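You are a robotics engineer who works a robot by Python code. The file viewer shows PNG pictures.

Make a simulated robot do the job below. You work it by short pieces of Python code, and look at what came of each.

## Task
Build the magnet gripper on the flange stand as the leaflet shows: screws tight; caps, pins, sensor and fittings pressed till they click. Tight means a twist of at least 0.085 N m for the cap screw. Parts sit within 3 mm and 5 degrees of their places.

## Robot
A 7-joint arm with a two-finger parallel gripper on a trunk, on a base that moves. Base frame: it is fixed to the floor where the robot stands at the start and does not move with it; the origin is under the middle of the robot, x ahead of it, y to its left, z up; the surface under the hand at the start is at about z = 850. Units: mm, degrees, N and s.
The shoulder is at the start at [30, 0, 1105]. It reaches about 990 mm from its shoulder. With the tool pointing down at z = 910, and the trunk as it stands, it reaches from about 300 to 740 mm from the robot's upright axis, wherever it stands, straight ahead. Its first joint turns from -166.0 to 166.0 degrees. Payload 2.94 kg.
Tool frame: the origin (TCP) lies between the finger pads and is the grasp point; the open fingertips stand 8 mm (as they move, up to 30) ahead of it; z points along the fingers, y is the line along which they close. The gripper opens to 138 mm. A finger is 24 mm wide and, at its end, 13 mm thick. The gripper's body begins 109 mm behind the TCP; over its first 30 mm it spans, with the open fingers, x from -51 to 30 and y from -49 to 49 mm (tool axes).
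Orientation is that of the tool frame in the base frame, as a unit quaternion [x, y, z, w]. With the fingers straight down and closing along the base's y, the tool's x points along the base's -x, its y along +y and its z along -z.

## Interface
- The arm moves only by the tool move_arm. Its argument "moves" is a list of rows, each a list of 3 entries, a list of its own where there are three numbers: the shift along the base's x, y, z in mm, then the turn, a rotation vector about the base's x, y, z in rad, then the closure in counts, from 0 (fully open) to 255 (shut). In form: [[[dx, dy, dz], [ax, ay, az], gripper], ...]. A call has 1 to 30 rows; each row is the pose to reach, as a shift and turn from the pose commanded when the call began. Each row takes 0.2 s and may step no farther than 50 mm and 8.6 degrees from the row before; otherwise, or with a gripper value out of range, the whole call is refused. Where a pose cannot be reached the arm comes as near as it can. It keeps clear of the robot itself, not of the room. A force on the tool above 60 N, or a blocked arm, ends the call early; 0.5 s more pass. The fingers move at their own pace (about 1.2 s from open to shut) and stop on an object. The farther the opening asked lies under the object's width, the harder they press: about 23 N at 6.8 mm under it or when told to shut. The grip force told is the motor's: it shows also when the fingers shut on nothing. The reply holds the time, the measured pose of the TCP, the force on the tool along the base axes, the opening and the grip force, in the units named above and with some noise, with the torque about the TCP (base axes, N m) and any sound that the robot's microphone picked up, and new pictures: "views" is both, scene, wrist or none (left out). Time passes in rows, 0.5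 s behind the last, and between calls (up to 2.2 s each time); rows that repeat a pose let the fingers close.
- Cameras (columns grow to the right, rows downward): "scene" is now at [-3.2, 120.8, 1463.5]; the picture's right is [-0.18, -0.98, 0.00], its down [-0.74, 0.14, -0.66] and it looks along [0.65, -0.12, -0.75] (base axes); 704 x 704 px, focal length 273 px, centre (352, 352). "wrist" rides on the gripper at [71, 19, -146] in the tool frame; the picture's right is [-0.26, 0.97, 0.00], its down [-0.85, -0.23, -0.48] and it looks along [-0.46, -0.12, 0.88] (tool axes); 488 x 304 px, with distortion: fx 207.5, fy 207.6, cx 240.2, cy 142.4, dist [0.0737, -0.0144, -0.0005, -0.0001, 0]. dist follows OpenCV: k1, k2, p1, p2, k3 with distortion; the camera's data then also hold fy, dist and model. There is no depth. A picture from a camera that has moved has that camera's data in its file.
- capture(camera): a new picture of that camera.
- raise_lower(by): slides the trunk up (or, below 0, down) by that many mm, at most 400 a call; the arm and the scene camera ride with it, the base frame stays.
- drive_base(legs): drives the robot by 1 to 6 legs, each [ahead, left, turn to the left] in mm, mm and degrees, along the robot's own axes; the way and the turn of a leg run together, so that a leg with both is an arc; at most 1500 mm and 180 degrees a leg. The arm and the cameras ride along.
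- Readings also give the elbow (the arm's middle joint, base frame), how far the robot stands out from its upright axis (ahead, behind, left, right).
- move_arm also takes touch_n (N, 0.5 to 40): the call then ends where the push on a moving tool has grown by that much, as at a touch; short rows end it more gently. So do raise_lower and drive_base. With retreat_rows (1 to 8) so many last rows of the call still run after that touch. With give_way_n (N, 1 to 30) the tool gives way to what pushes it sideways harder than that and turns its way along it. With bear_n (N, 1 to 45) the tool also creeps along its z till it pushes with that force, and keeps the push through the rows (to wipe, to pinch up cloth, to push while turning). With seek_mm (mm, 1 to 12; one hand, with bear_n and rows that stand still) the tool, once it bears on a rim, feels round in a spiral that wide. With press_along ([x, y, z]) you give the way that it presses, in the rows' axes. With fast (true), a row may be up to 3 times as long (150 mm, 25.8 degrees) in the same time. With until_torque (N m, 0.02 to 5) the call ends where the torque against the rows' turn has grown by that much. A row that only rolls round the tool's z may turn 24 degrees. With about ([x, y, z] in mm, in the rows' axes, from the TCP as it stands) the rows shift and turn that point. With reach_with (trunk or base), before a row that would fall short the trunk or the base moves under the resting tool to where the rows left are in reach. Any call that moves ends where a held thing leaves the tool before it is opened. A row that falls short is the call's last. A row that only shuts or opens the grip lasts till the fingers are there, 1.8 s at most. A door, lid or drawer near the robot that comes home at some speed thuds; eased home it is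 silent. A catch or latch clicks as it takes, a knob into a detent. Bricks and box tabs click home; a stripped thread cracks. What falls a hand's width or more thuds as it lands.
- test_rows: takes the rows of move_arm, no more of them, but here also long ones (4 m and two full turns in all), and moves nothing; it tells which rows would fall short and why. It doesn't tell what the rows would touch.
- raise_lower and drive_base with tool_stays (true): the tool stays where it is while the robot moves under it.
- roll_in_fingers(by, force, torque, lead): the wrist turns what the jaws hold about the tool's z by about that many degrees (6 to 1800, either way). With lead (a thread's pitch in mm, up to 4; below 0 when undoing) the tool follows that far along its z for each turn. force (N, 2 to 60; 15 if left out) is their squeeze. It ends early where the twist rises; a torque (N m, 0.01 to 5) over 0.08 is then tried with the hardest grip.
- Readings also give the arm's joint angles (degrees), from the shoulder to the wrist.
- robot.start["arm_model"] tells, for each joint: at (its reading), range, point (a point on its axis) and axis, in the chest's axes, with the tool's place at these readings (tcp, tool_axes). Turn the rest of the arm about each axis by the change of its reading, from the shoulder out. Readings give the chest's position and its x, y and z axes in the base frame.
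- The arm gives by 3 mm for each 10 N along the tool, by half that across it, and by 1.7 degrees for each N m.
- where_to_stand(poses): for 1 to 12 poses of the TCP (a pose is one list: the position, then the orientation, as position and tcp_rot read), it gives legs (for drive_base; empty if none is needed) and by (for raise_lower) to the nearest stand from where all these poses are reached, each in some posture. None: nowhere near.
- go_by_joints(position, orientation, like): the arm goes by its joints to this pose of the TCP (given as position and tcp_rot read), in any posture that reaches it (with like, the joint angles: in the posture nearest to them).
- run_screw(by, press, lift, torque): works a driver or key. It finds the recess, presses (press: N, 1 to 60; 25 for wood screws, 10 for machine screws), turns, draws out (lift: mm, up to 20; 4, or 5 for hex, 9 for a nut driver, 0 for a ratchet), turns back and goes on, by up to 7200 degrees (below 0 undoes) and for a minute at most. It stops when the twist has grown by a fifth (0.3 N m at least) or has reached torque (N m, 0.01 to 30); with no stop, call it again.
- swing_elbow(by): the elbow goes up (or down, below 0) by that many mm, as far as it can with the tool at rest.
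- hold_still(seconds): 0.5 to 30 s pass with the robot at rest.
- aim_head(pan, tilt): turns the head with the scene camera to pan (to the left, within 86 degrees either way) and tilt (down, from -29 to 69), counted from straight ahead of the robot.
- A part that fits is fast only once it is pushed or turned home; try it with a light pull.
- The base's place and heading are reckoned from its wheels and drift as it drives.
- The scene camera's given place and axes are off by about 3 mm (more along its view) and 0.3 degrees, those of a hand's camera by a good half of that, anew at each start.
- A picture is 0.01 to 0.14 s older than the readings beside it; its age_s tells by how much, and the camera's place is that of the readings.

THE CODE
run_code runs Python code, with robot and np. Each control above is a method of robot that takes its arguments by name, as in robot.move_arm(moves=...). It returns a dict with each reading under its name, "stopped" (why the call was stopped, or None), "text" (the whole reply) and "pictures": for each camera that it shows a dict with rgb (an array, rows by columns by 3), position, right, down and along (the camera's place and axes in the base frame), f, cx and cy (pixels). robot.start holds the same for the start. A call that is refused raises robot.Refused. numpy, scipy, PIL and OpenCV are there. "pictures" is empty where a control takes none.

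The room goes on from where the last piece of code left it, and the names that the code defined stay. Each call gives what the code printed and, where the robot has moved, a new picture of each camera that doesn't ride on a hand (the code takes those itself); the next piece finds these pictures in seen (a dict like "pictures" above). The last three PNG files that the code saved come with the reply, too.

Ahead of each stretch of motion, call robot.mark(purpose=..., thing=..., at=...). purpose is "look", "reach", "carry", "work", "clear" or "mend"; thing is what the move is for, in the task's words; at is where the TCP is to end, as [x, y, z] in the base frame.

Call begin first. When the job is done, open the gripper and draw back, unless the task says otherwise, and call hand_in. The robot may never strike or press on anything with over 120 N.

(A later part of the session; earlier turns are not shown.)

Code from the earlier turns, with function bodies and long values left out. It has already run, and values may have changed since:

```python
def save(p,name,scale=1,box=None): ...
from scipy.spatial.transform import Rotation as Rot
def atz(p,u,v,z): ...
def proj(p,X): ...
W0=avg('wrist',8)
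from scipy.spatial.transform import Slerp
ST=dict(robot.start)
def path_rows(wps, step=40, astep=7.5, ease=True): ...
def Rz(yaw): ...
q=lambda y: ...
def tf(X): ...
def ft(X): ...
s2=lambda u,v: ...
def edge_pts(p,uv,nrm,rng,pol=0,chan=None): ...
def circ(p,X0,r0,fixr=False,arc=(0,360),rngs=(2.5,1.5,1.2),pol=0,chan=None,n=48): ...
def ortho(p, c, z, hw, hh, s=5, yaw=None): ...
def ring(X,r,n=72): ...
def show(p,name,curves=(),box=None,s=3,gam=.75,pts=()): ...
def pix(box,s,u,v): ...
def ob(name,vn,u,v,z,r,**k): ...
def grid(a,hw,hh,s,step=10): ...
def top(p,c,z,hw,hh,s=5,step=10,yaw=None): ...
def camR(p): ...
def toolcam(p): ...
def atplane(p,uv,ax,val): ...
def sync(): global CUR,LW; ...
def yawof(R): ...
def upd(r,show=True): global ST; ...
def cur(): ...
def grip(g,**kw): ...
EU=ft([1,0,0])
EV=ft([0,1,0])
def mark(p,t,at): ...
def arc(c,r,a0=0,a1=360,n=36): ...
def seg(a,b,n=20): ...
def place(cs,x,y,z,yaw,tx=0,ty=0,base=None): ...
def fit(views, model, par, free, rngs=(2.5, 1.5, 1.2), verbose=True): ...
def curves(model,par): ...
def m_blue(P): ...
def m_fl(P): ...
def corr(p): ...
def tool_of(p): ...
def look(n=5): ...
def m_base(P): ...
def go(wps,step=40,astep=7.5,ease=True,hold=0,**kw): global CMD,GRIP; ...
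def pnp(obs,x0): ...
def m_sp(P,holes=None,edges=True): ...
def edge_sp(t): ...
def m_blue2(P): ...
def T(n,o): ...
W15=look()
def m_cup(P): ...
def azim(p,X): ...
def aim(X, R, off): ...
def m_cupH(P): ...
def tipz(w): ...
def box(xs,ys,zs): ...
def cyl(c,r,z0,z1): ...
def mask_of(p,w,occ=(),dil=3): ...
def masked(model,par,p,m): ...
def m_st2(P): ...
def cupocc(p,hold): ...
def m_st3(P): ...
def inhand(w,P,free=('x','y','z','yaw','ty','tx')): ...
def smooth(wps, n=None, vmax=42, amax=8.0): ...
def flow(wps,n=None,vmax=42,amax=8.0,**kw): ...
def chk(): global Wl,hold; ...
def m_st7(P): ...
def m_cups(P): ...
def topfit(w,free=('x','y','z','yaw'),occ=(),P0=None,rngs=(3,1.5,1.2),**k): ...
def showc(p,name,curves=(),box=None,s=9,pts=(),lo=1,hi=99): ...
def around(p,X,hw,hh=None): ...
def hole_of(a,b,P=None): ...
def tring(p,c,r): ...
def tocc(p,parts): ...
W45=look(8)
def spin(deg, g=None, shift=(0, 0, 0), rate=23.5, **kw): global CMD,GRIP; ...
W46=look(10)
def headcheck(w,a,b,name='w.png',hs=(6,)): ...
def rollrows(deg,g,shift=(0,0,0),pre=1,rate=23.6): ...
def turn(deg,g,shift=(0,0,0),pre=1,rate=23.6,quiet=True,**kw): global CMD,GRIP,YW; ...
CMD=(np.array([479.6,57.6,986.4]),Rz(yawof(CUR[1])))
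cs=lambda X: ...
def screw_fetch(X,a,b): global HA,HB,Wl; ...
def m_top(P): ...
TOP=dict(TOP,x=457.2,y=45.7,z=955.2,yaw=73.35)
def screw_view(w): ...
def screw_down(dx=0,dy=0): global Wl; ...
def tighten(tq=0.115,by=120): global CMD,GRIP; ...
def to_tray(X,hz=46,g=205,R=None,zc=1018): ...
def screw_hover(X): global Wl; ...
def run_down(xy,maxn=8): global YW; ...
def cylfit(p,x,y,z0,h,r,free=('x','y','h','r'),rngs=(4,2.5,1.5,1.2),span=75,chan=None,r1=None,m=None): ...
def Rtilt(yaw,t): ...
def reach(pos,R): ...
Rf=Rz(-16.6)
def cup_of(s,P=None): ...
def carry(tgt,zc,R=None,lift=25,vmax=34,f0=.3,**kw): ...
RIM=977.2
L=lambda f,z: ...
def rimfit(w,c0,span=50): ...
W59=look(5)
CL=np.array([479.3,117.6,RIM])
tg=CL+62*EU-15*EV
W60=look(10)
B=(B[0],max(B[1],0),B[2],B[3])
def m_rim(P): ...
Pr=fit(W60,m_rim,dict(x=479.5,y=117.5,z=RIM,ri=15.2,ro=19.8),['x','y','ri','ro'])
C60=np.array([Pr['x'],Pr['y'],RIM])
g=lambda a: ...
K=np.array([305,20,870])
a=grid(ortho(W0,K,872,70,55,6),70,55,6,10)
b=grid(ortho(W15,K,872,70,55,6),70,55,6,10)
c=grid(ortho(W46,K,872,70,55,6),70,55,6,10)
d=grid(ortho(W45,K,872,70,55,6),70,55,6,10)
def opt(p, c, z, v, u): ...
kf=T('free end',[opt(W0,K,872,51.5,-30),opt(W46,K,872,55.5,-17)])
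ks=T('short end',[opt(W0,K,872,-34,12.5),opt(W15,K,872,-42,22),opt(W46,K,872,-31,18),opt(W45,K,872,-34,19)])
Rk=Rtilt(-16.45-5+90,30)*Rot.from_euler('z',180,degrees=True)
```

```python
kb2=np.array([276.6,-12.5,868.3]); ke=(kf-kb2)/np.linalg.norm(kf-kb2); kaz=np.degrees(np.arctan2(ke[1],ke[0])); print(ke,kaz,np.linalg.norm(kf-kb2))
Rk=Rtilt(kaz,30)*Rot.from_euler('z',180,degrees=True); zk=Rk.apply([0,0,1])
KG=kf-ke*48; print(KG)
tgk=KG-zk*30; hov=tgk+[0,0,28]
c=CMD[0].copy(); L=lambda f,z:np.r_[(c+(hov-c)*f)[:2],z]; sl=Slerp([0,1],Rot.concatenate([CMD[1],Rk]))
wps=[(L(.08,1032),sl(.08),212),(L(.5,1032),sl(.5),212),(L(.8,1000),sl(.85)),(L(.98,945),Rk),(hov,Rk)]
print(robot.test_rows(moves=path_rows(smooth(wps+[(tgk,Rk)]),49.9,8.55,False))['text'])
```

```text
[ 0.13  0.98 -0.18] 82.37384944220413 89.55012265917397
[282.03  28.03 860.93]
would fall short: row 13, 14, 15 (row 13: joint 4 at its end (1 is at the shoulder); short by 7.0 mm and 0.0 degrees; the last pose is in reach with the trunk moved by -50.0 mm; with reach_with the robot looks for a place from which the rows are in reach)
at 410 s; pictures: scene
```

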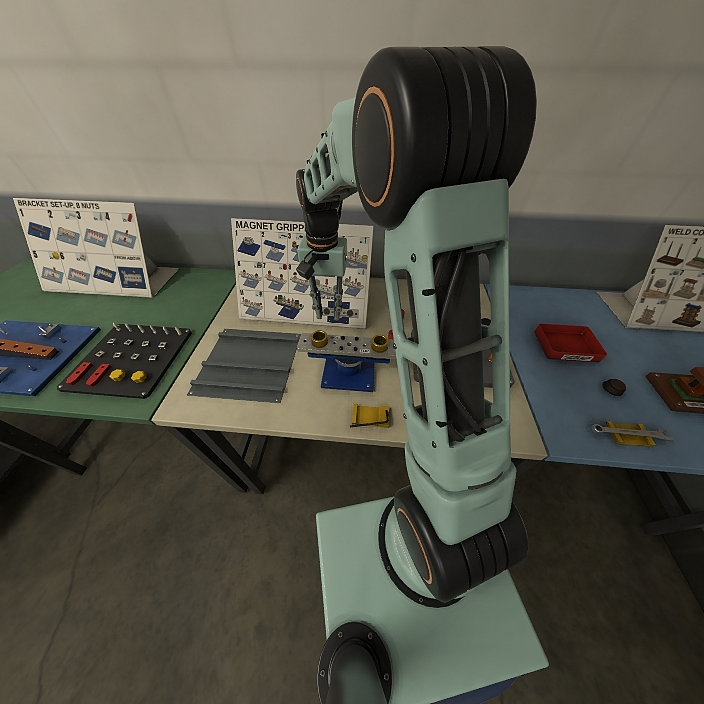

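```python
Rk=Rtilt(kaz,40)*Rot.from_euler('z',180,degrees=True); zk=Rk.apply([0,0,1])
tgk=KG-zk*32.3; hov=tgk+[0,0,26]
c=CMD[0].copy(); L=lambda f,z:np.r_[(c+(hov-c)*f)[:2],z]; sl=Slerp([0,1],Rot.concatenate([CMD[1],Rk]))
wps=[(L(.08,1032),sl(.08),212),(L(.5,1032),sl(.5),212),(L(.8,1000),sl(.85)),(L(.98,945),Rk),(hov,Rk)]
t=robot.test_rows(moves=path_rows(smooth(wps+[(tgk,Rk)]),49.9,8.55,False)); print(t['text'])
assert 'short' not in t['text']
mark('mend','hex key',tgk)
flow(wps)
W61=look(8)
show(W61,'w.png',[np.array([kf,kb2,ks])],box=(150,40,330,220),s=6,pts=[KG])
```

```text
every row is in reach
t 413.0 P [280.42   9.07 911.34] yaw -97.83 zaxis [ 5.26 36.35] (read [278.8, 8.4, 911.8] ) F [-0.5, -0.5, 0.2] T [-0.01, -0.02, 0.05] w 23.5 0.2 J [19.9, 16.9, -17.3, 145.0, 50.5, 54.5, 17.3] stopped: None
   err [ 1.15  1.62 -0.33] [-0.17 -0.18 -0.37]
at 413 s; pictures: scene, w.png
```

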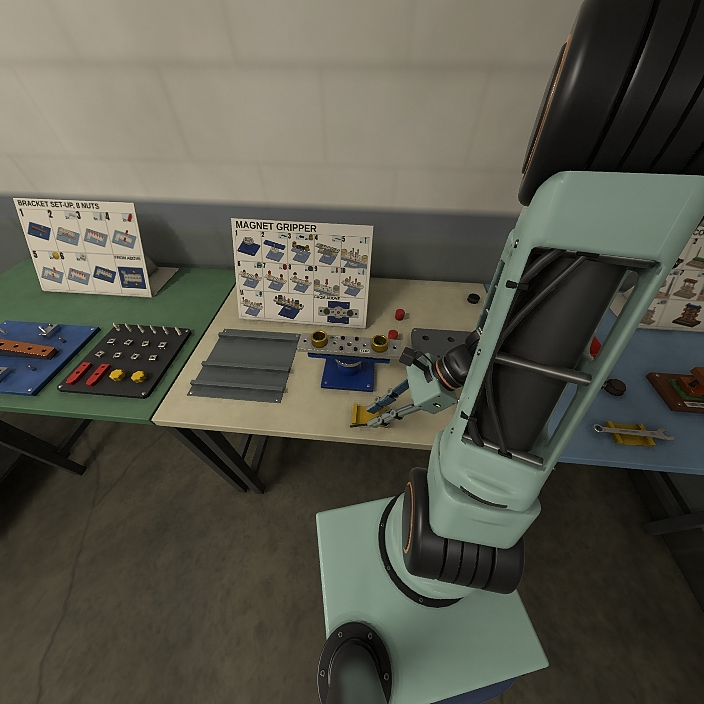

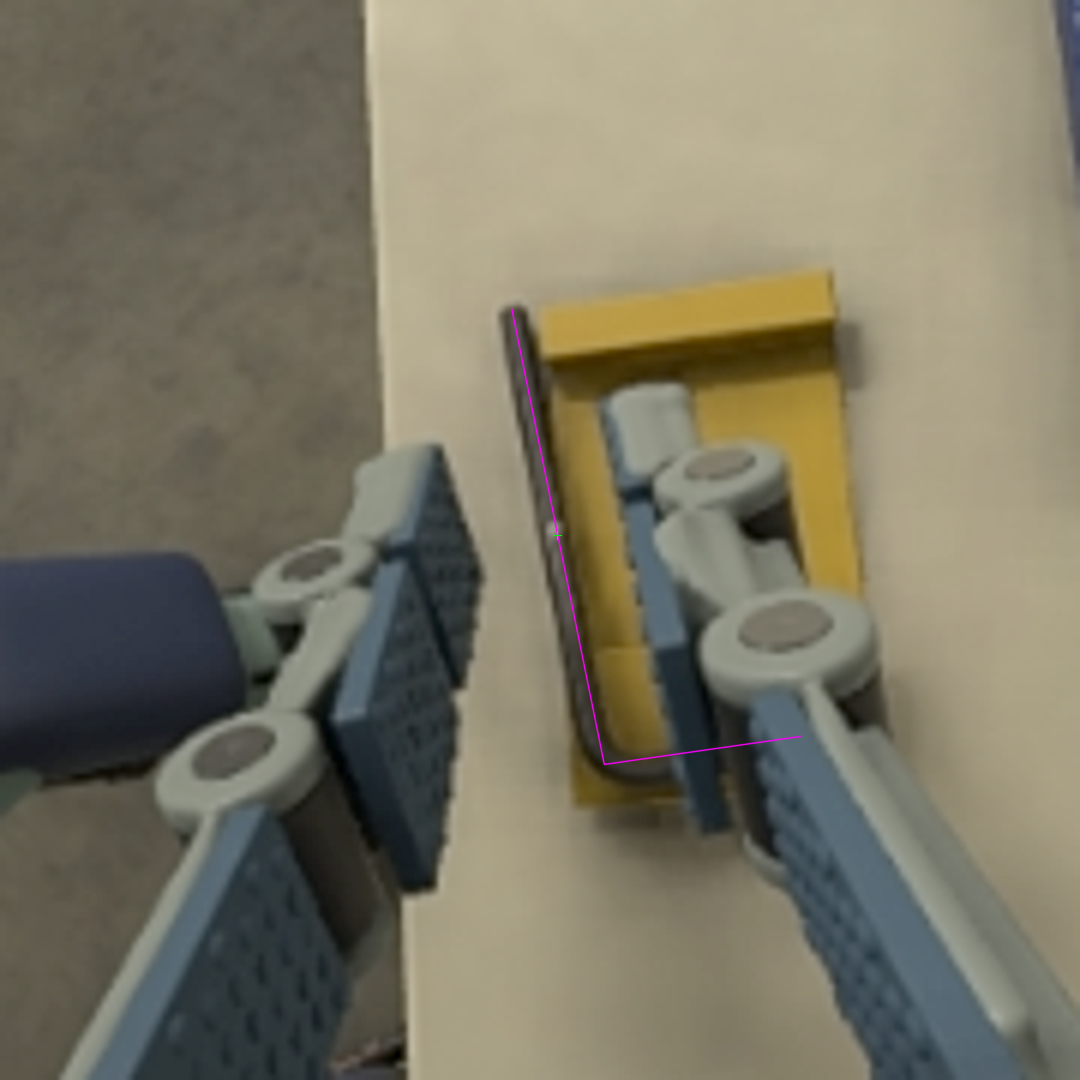

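```python
tg=tgk-1.0*EU-0.8*EV
go([(tg+[0,0,10],),(tg,)],touch_n=4,step=5)
grip(255)
W62=look(8)
show(W62,'w.png',[np.array([kf,kb2,ks])],box=(150,30,330,210),s=6,pts=[KG])
```

```text
t 414.7 P [276.2    6.82 885.57] yaw -97.90 zaxis [ 5.21 36.25] (read [278.2, 6.5, 886.6] ) F [0.2, -0.1, -0.8] T [0.01, 0.01, 0.02] w 23.5 0.0 J [21.3, 22.0, -16.2, 145.1, 54.3, 52.0, 11.5] stopped: None
   err [-1.88 -0.15 -0.1 ] [-0.3  -0.1  -0.39]
t 415.4 P [276.1    6.89 885.46] yaw -97.90 zaxis [ 5.21 36.24] (read [278.1, 6.6, 886.5] ) F [-0.5, -0.2, 0.1] T [0.0, -0.02, -0.02] w 6.0 22.0 J [21.3, 22.1, -16.2, 145.1, 54.3, 52.0, 11.5] stopped: None
   mean force [0.28, -0.03, -0.05]
   err [-1.98 -0.08 -0.21] [-0.31 -0.1  -0.39]
at 415 s; pictures: scene, w.png
```

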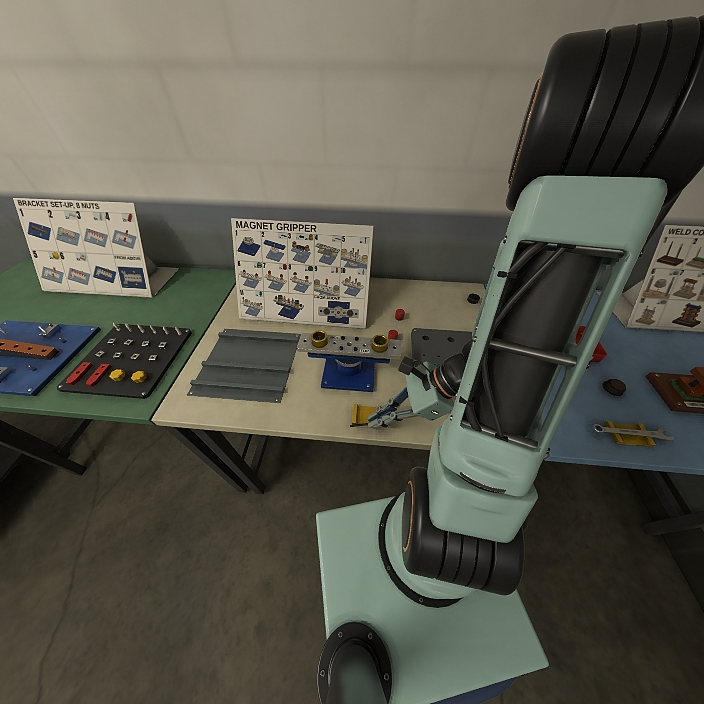

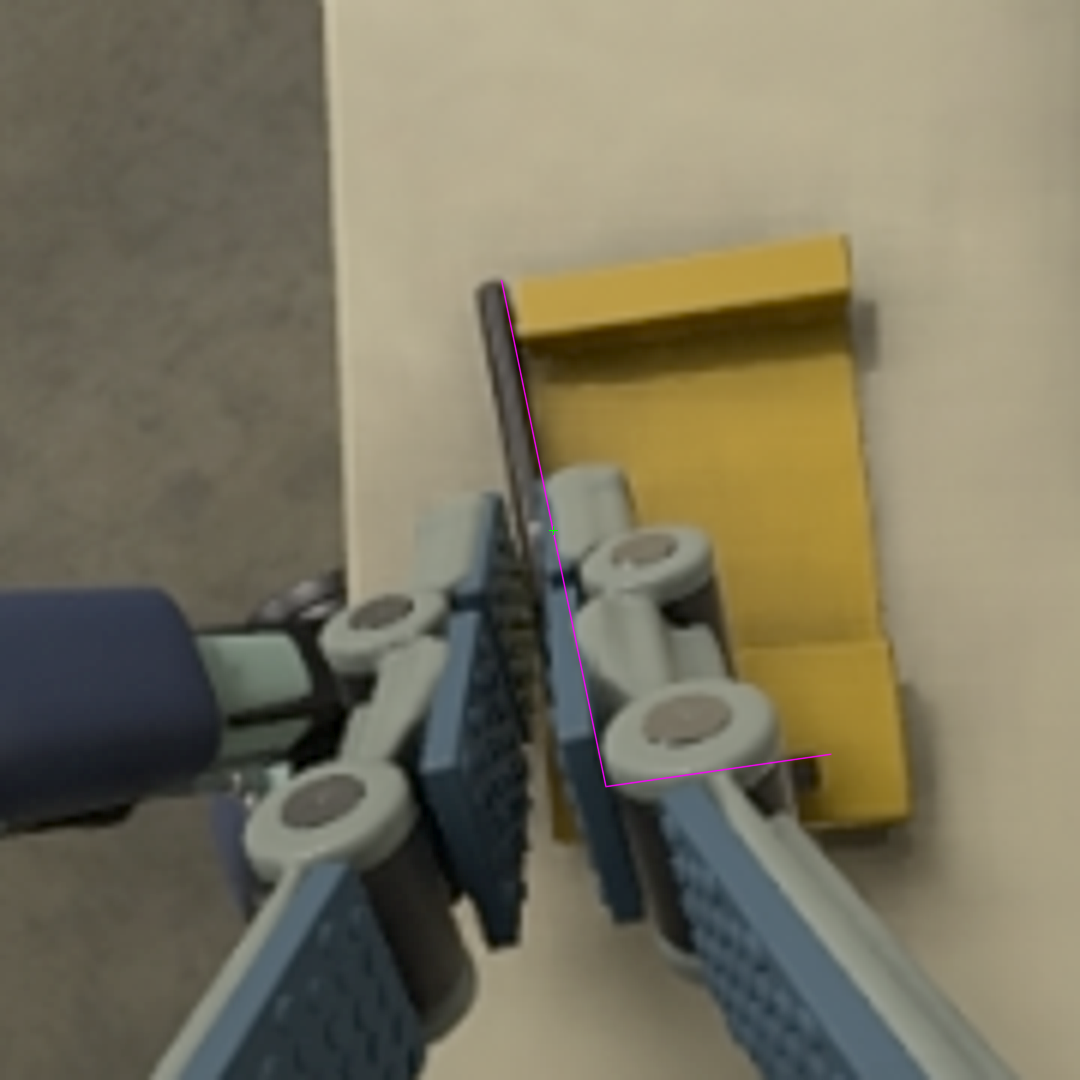

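```python
p,R=tool_of(W62); KPICK=(CMD[0].copy(),CMD[1])
tip=atz(W62,*pix((150,30),6,490,287),852.4); KT=R.inv().apply(tip-p); KE=R.inv().apply(ke); print(KT,KE)
KPIX=pix((150,30),6,490,287)
nn=np.array([np.cos(np.radians(88.6)),np.sin(np.radians(88.6)),0])
Rq=Rtilt(-1.4,36); print(Rq.apply(KE))
CL=np.array([479.6,117.8,RIM]); th=CL-10.2*nn+[0,0,11]
t0=CMD[0]+CMD[1].apply(KT); sl=Slerp([0,1],Rot.concatenate([CMD[1],Rq]))
W=lambda f,z,s:(np.r_[(t0+(th-t0)*f)[:2],z]-sl(s).apply(KT),sl(s))
wps=[W(0,872,0),W(.08,930,.1),W(.3,990,.45),W(.6,1012,.8),W(.92,1008,1),W(1,th[2],1)]
rows=path_rows(smooth(wps),49.9,8.55,False); t=robot.test_rows(moves=rows); print(len(rows),t['text'])
assert 'short' not in t['text']
mark('mend','spring',wps[-1][0])
flow(wps)
W63=look(8); p,R=tool_of(W63); tp=p+R.apply(KT)
show(W63,'w.png',[np.array([tp,tp-R.apply(KE)*40]),ring(CL,15.3)],box=(180,20,300,140),s=9)
```

```text
[31.4   0.44 69.05] [ 0.64 -0.01  0.77]
[-0.07 -0.01 -1.  ]
19 every row is in reach
t 420.5 P [ 464.7   108.15 1062.58] yaw -1.37 zaxis [34.03 -0.63] (read [463.8, 105.8, 1062.9] ) F [0.1, 0.1, -0.9] T [0.05, -0.02, 0.05] w 6.0 21.8 J [-35.3, -6.5, -12.8, 133.6, -40.0, 23.5, 56.4] stopped: None
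   err [0.54 0.61 0.06] [ 0.14 -0.45  0.14]
at 420 s; pictures: scene, w.png
```

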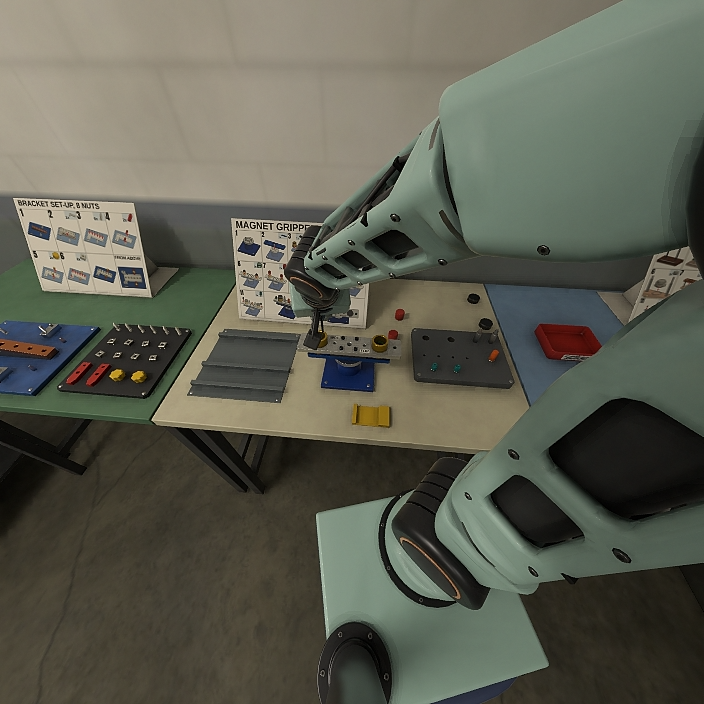

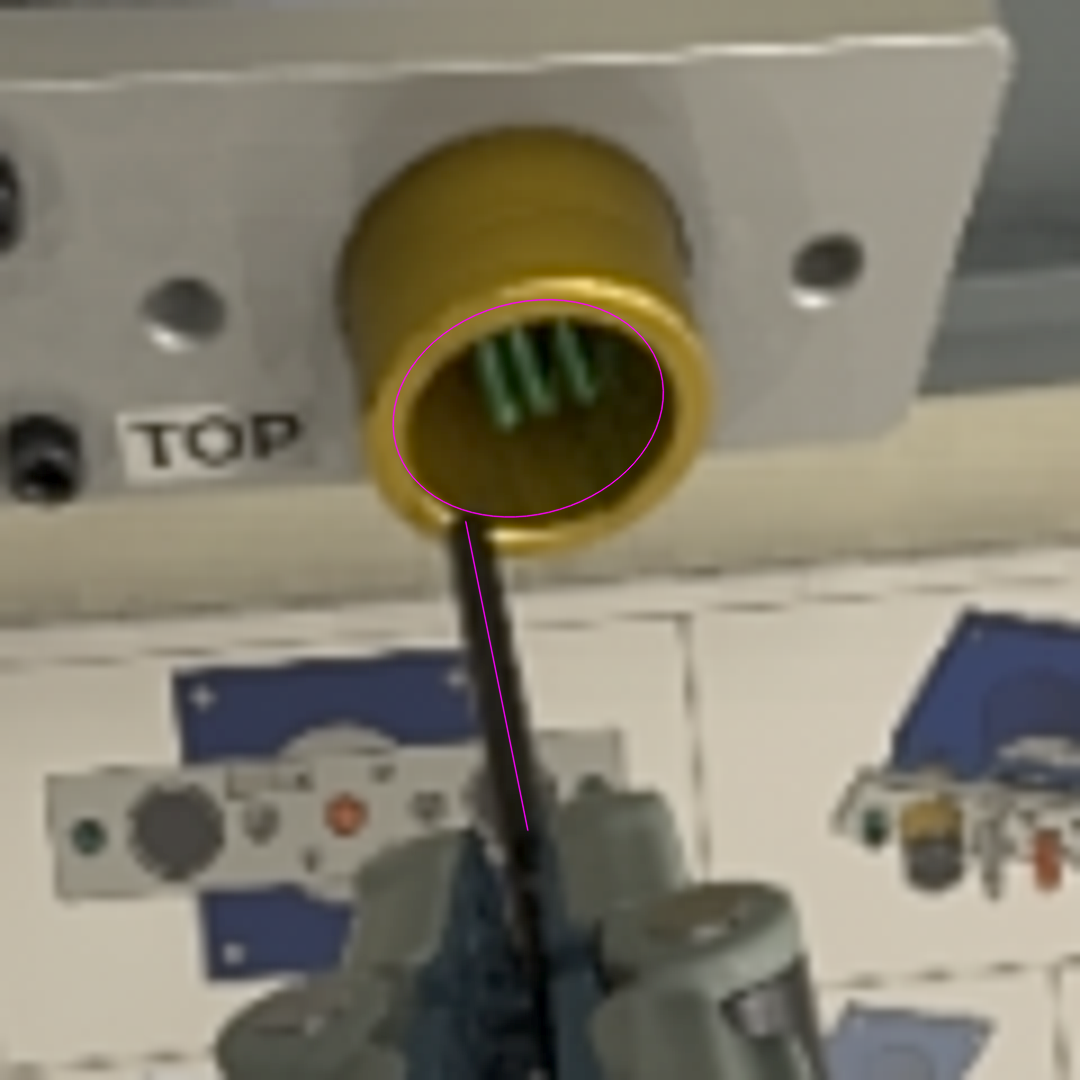

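```python
def rim2(w,free=('x','y')):
    a=azim(w,CL)+180
    def mod(P): return place([arc((0,0,0),15.3,a-110,a+110,40),arc((0,0,0),19.9,a+80,a+140,14),arc((0,0,0),19.9,a-160,a-80,14),arc((0,0,TOP['z']-RIM),20.5,a-60,a+60,30)],P['x'],P['y'],P['z'],0)
    P=fit(w,mod,dict(x=CL[0]+1.5,y=CL[1]+.8,z=RIM),list(free),rngs=(2.5,1.5,1.2)); return np.array([P['x'],P['y'],P['z']]),curves(mod,P)
cz,_=rim2(W63,('x','y','z')); c2,cv1=rim2(W63)
ee=np.array([nn[1],-nn[0],0])
d=tp-c2; print('tip rel. cup: n %.1f e %.1f z %.1f'%(d@nn,d@ee,d[2]))
sh=(-10.2-d@nn)*nn+(0-d@ee)*ee*.6
t0=CMD[0]+sh; dz=tp[2]-CMD[0][2]
go([(t0+[0,0,-5],),([t0[0],t0[1],960-dz],)],touch_n=2,step=4)
W64=look(8); p,R=tool_of(W64); tp=p+R.apply(KT); c2,cv1=rim2(W64); d=tp-c2; print('tip rel. cup: n %.1f e %.1f z %.1f'%(d@nn,d@ee,d[2]))
show(W64,'w.png',[np.array([tp,tp-R.apply(KE)*40])]+cv1,box=(190,40,290,130),s=10,gam=.6)
```

```text
{'x': 481.12, 'y': 118.66, 'z': 978.2} rms 0.24 med 0.08
{'x': 481.95, 'y': 118.57} rms 0.25 med 0.16
tip rel. cup: n -10.2 e -1.2 z 11.2
t 421.7 P [ 464.9   106.02 1057.2 ] yaw -1.42 zaxis [33.98 -0.62] (read [464.5, 105.7, 1055.5] ) F [0.2, -0.2, -0.7] T [0.01, 0.06, -0.02] w 6.0 22.2 J [-34.8, -5.7, -12.5, 134.1, -41.2, 22.5, 57.8] stopped: stopped in row 4: the arm was blocked (arm near the robot's body); the commanded pose is now the measured one
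   stops so far 1
   stopped in row 4 the arm was blocked (arm near the robot's body); the commanded pose is now the measured one
   err [0. 0. 0.] [0. 0. 0.]
{'x': 482.37, 'y': 116.95} rms 0.31 med 0.19
tip rel. cup: n -10.7 e -1.5 z 5.8
at 422 s; pictures: scene, w.png
```

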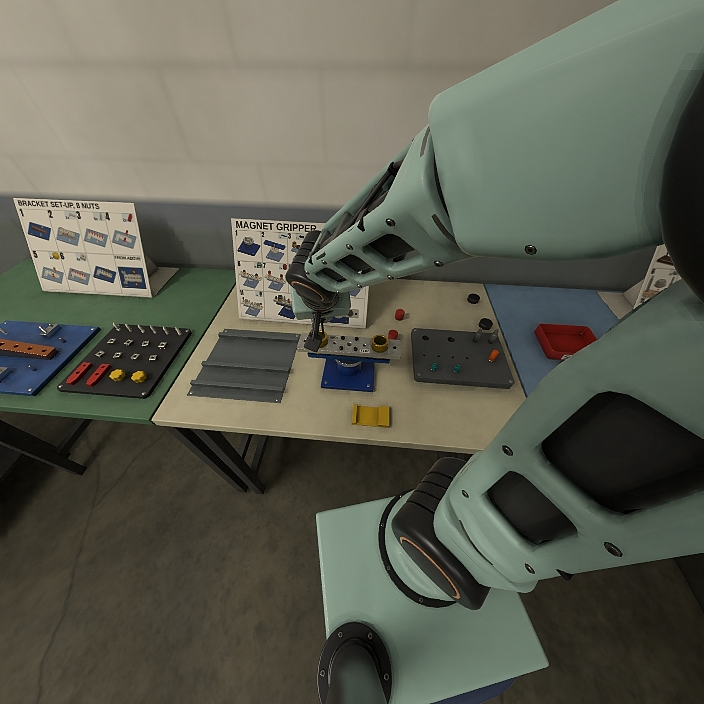

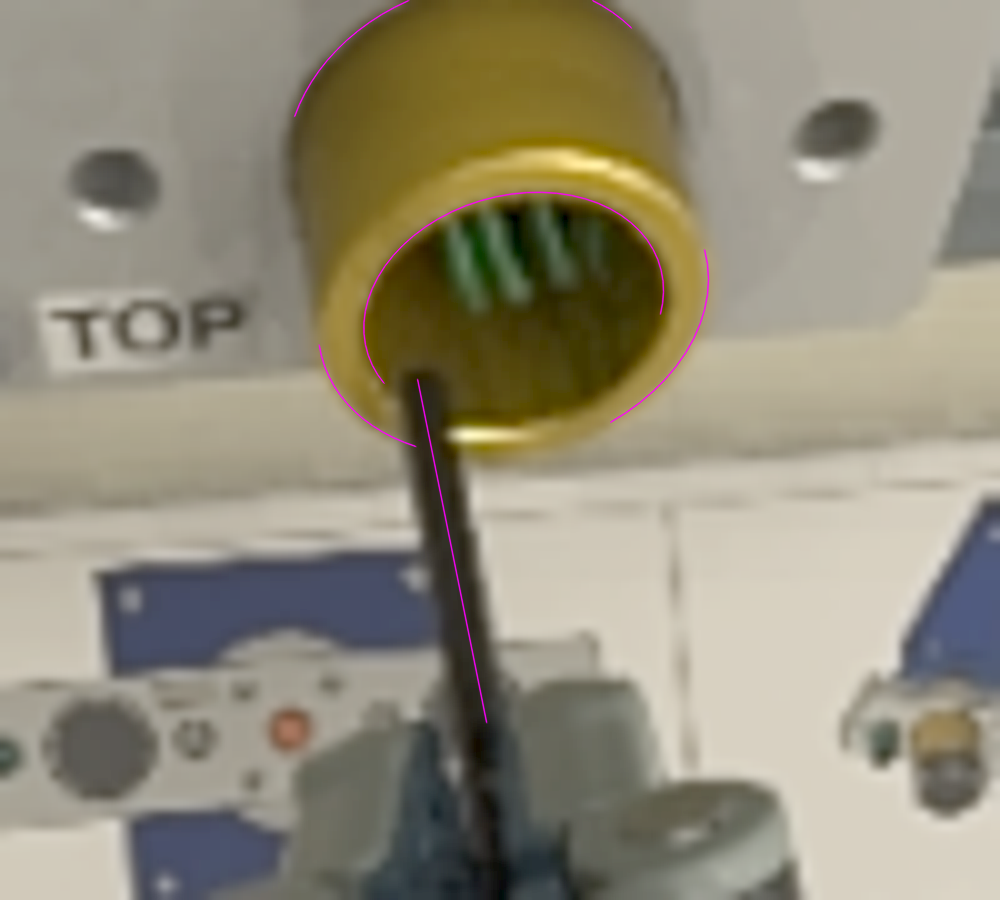

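```python
print(ST['text'])
for tl in (36,30,25):
    Rn=Rtilt(-1.4,tl); tt=c2-10*nn+2*ee+[0,0,6]
    wps=[(tt-Rn.apply(KT),Rn),(tt+Rn.apply(KE)*24-Rn.apply(KT),Rn)]
    print(tl,Rn.apply(KE),robot.test_rows(moves=path_rows(wps,step=5,astep=4))['text'])
```

```text
t: 421.7
position: [464.5, 105.7, 1055.5]
tcp_rot: [0.011, 0.95, -0.001, 0.311]
force: [0.2, -0.2, -0.7]
wrist_torque: [0.01, 0.06, -0.02]
width: 6.0
grip_force: 22.2
joint angles: [-34.8, -5.7, -12.5, 134.1, -41.2, 22.5, 57.8]
elbow: [33.2, -10.0, 1465.9]
joints allow a turn about the tool's z of: [0.0, -250.0]
trunk travel left (down, up): [-325.0, 129.0]
robot x, y, heading: [1.0, 1.5, 0.0]
stands out: [491.0, 283.0, 283.0, 283.0]
chest position: [0.3, 0.8, 1104.5]
chest axes: [[1.0, 0.0, -0.0001], [0.0, 1.0, -0.0001], [0.0001, 0.0001, 1.0]]
head pan, tilt: [-10.4, 48.9]
stops so far: 1
stopped in row 4: the arm was blocked (arm near the robot's body); the commanded pose is now the measured one
36 [-0.07 -0.01 -1.  ] every row is in reach
30 [-0.18 -0.   -0.98] every row is in reach
25 [-0.26 -0.   -0.97] every row is in reach
at 422 s; pictures: scene
```

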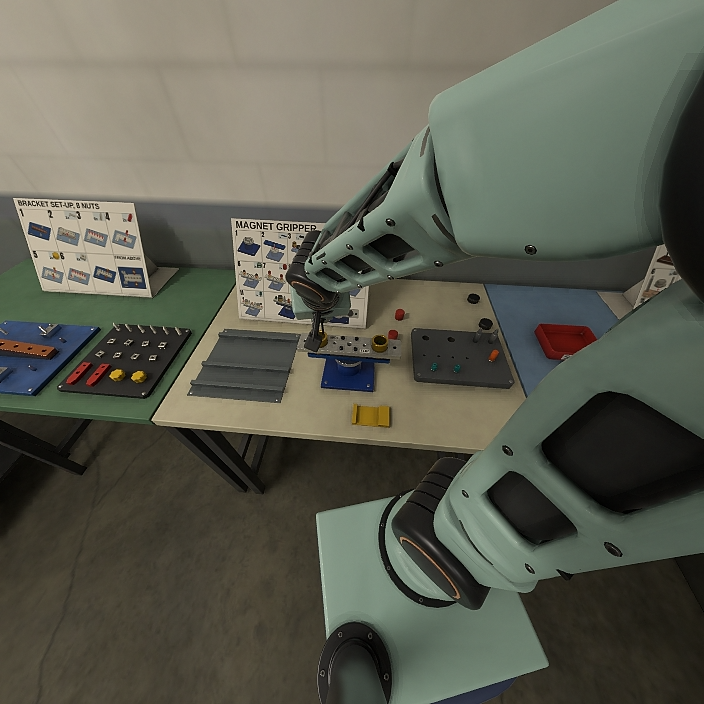

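```python
Rn=Rtilt(-1.4,26); tt=c2-9.8*nn+2.5*ee+[0,0,6]
sl=Slerp([0,1],Rot.concatenate([CMD[1],Rn])); t0=CMD[0]+CMD[1].apply(KT)
go([(t0+(tt-t0)*f-sl(f).apply(KT),sl(f)) for f in (.15,.4,.65,.88,1)],ease=False)
print(ST['elbow'])
def keyview(name='w.png'):
    global Wl,c2,tp,d
    Wl=look(8); p,R=tool_of(Wl); tp=p+R.apply(KT); c2,cv1=rim2(Wl); d=tp-c2; print('tip rel. cup: n %.1f e %.1f z %.1f'%(d@nn,d@ee,d[2]))
    show(Wl,name,[np.array([tp,tp-R.apply(KE)*40])]+cv1,box=around(Wl,c2,45,40),s=11,gam=.6)
keyview()
```

```text
t 422.5 P [ 465.32  105.73 1056.15] yaw -1.51 zaxis [33.5  -0.45] (read [466.2, 105.8, 1056.6] ) F [0.2, -0.8, -1.0] T [-0.01, 0.01, 0.0] w 6.0 21.9 J [-35.2, -5.5, -13.1, 133.5, -39.0, 22.8, 55.5] stopped: stopped in row 2: the arm was blocked (arm near the robot's body); the commanded pose is now the measured one
   stops so far 2
   stopped in row 2 the arm was blocked (arm near the robot's body); the commanded pose is now the measured one
   err [0. 0. 0.] [0. 0. 0.]
[32.9, -7.1, 1464.0]
{'x': 480.55, 'y': 116.64} rms 0.29 med 0.17
tip rel. cup: n -10.4 e -0.1 z 4.6
at 422 s; pictures: scene, w.png
```

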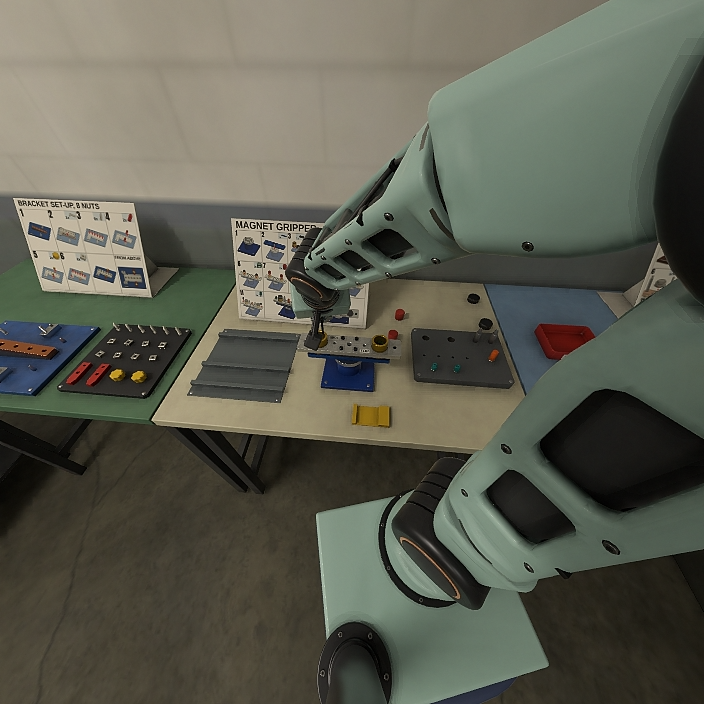

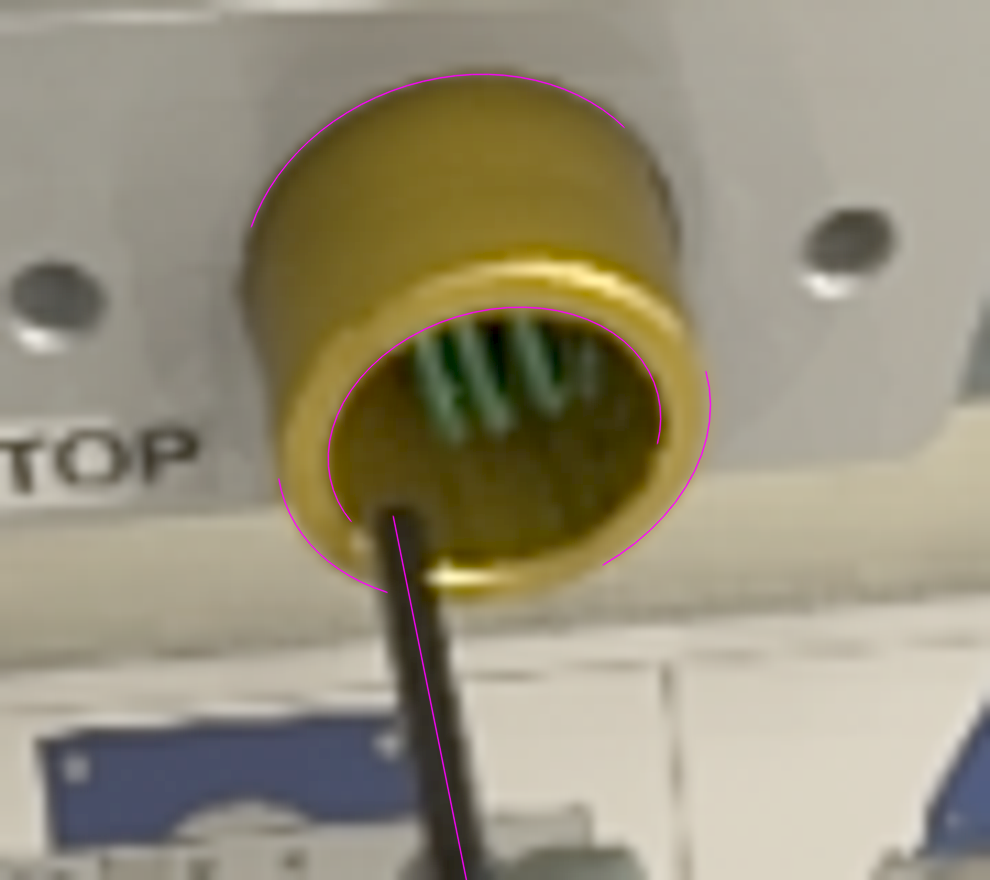

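```python
r=robot.swing_elbow(by=-25); upd(r); print(r['elbow'])
CMD=(CUR[0].copy(),CUR[1])
keyview()
```

```text
t 424.7 P [ 465.36  105.37 1056.03] yaw -1.57 zaxis [33.47 -0.42] (read [466.3, 105.4, 1056.4] ) F [-0.3, 0.3, 0.1] T [0.02, -0.01, 0.02] w 6.0 22.2 J [-102.6, -21.4, -70.4, 133.5, -67.7, 39.5, 79.1] stopped: None
   stops so far 2
[86.9, -109.2, 1442.2]
{'x': 480.63, 'y': 116.35} rms 0.29 med 0.17
tip rel. cup: n -10.4 e -0.2 z 4.4
at 425 s; pictures: scene, w.png
```

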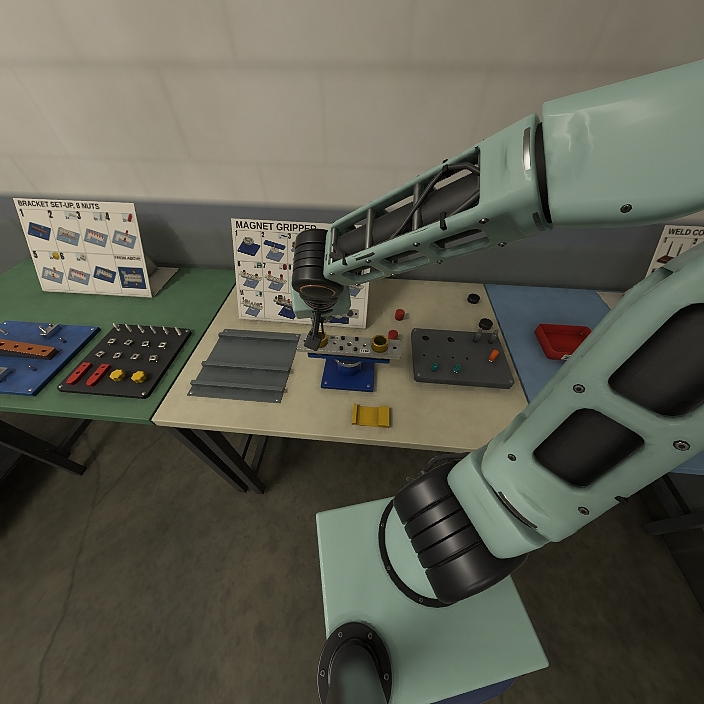

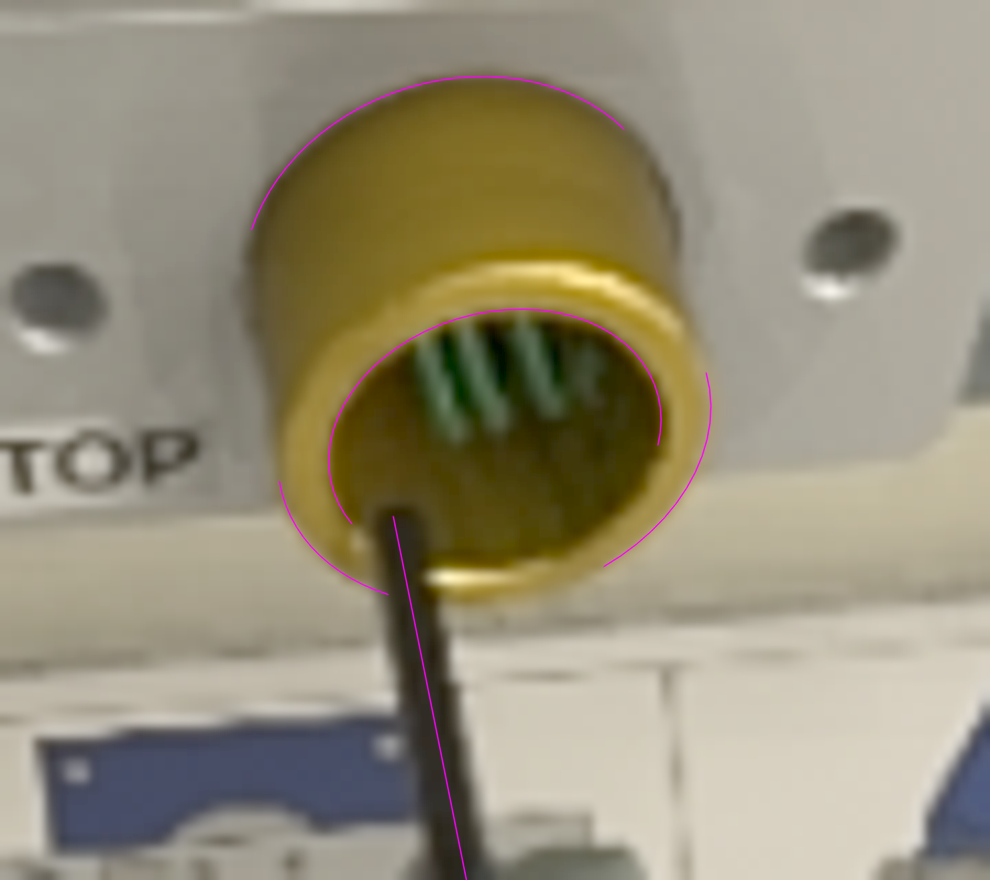

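```python
go([(CMD[0]+[0,0,-21],)],touch_n=2.5,step=4); print(ST['elbow'])
keyview()
```

```text
t 426.5 P [ 464.87  106.03 1035.94] yaw -1.54 zaxis [33.36 -0.52] (read [465.0, 105.1, 1034.7] ) F [0.0, 0.7, 0.9] T [0.01, -0.01, 0.02] w 6.0 21.7 J [-105.7, -17.8, -75.9, 135.3, -70.2, 34.3, 82.7] stopped: None
   stops so far 2
   err [-0.5   0.66  0.91] [-0.1   0.13 -0.05]
[89.7, -89.9, 1448.2]
{'x': 480.26, 'y': 116.58} rms 0.26 med 0.16
tip rel. cup: n -10.1 e -0.5 z -15.7
at 426 s; pictures: scene, w.png
```

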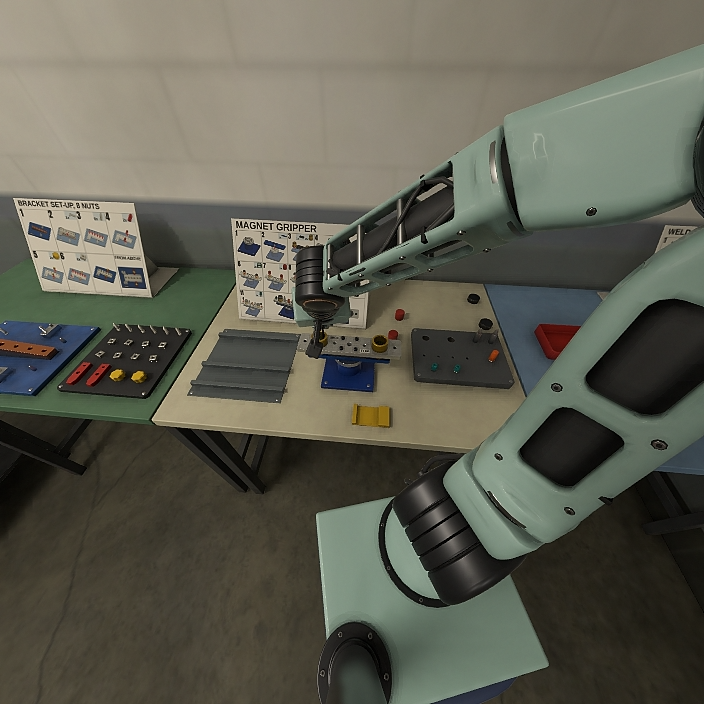

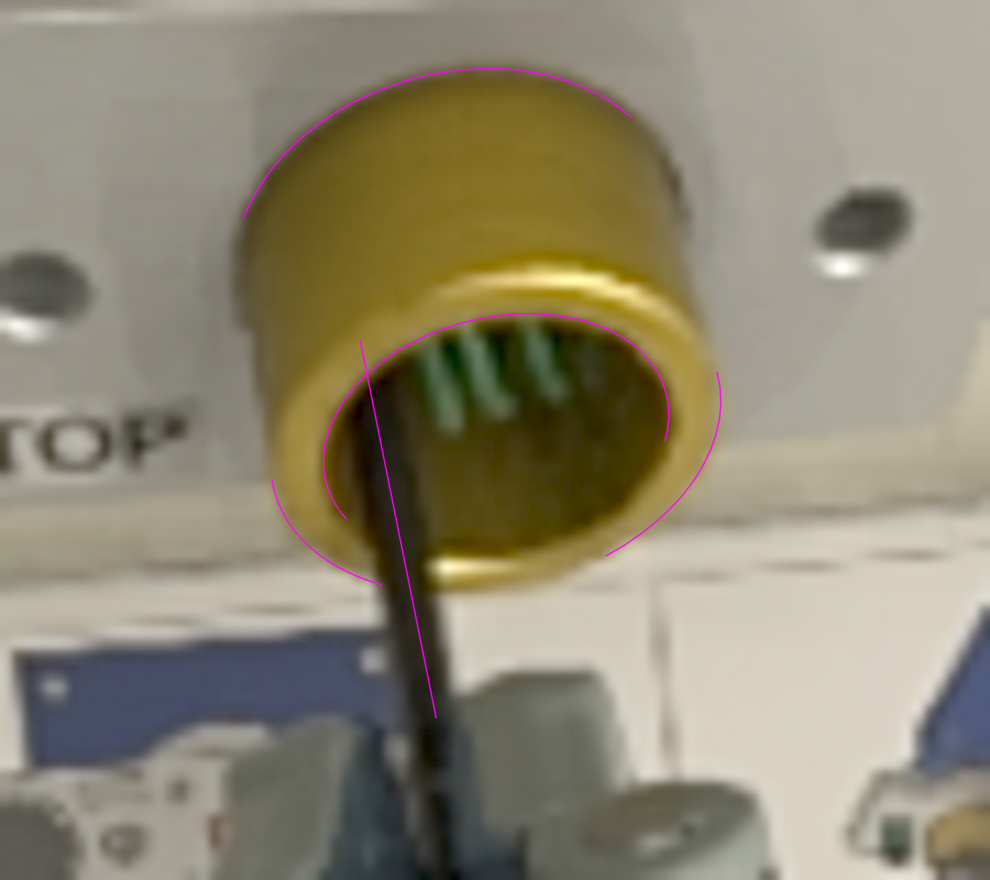

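```python
c=CMD[0].copy()
go([(c+2.5*nn,),(c+8*nn+[0,0,4],),(c+14*nn+[0,0,7.5],)],touch_n=4,step=2.5); print(ST['elbow'])
keyview()
```

```text
t 428.4 P [ 466.21  119.76 1042.21] yaw -1.62 zaxis [33.34 -0.6 ] (read [465.4, 120.4, 1042.5] ) F [-0.2, 0.4, 0.0] T [-0.03, 0.02, -0.01] w 6.0 22.1 J [-107.8, -16.7, -76.0, 133.7, -67.6, 35.3, 81.9] stopped: None
   stops so far 2
   err [ 0.51  0.4  -0.32] [-0.12  0.15 -0.14]
[93.6, -83.4, 1450.6]
{'x': 480.17, 'y': 117.83} rms 0.31 med 0.18
tip rel. cup: n 2.4 e 0.6 z -9.4
at 428 s; pictures: scene, w.png
```

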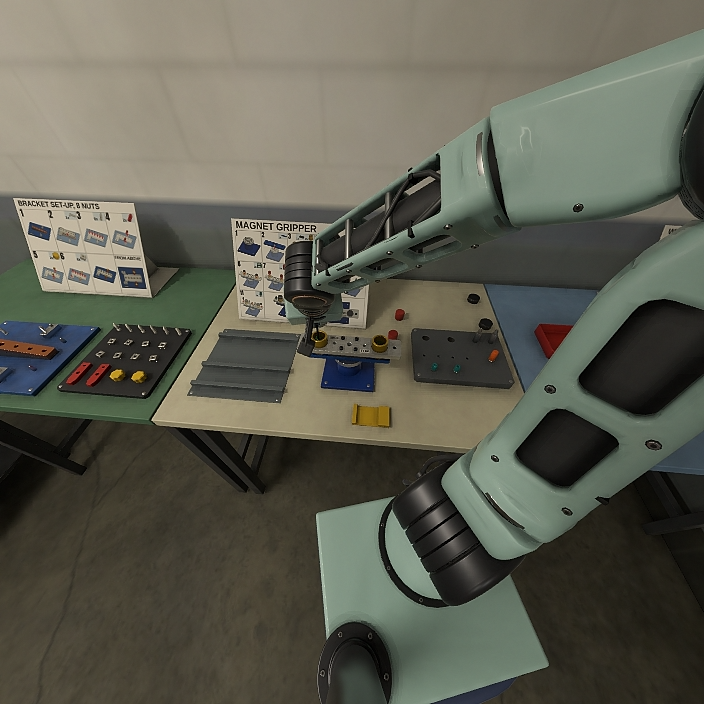

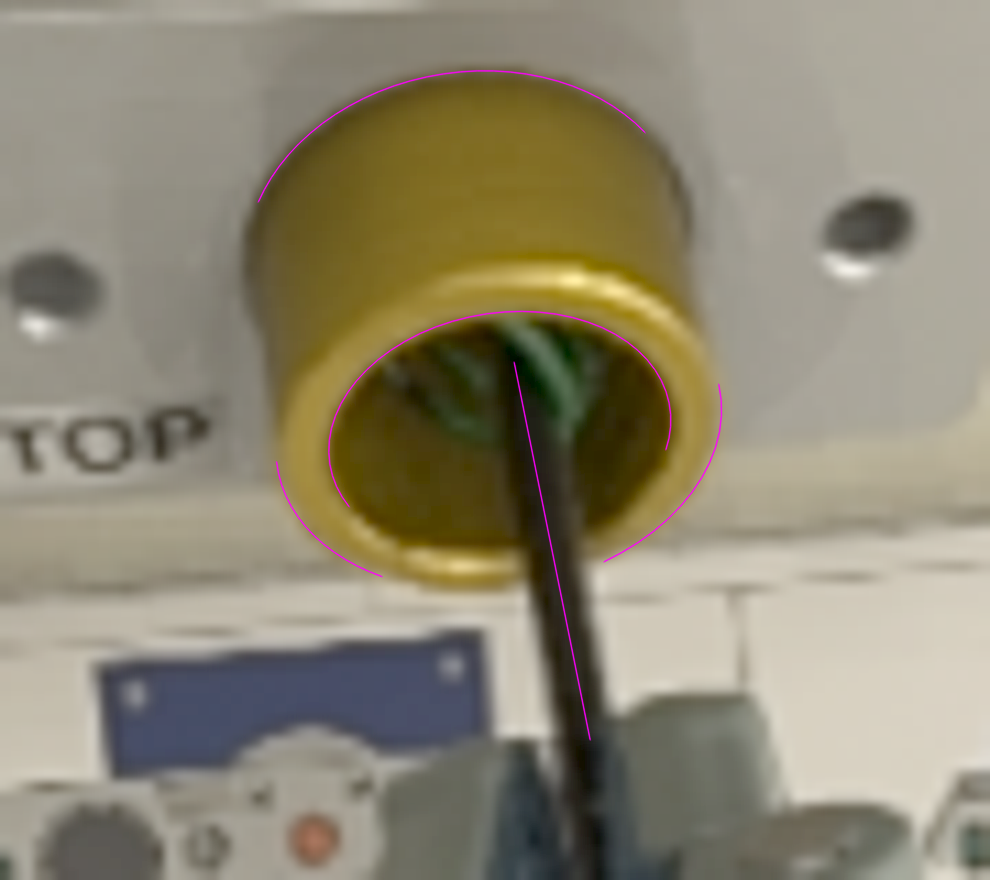

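```python
c=CMD[0].copy()
go([(c+3*nn+[0,0,-.5],),(c+5*nn+[0,0,-4],)],touch_n=3,step=2); print(ST['elbow'])
keyview()
```

```text
t 429.7 P [ 466.23  125.14 1039.66] yaw -1.46 zaxis [33.5  -0.47] (read [466.4, 125.3, 1040.9] ) F [-0.2, -0.3, -0.4] T [0.0, 0.01, 0.01] w 6.0 22.1 J [-109.9, -15.8, -77.6, 133.7, -67.6, 34.7, 83.0] stopped: None
   stops so far 2
   err [0.4  0.78 1.13] [-0.1  -0.04  0.04]
[91.6, -75.5, 1455.3]
{'x': 481.2, 'y': 117.06} rms 0.28 med 0.18
tip rel. cup: n 8.6 e -0.3 z -11.9
at 430 s; pictures: scene, w.png
```

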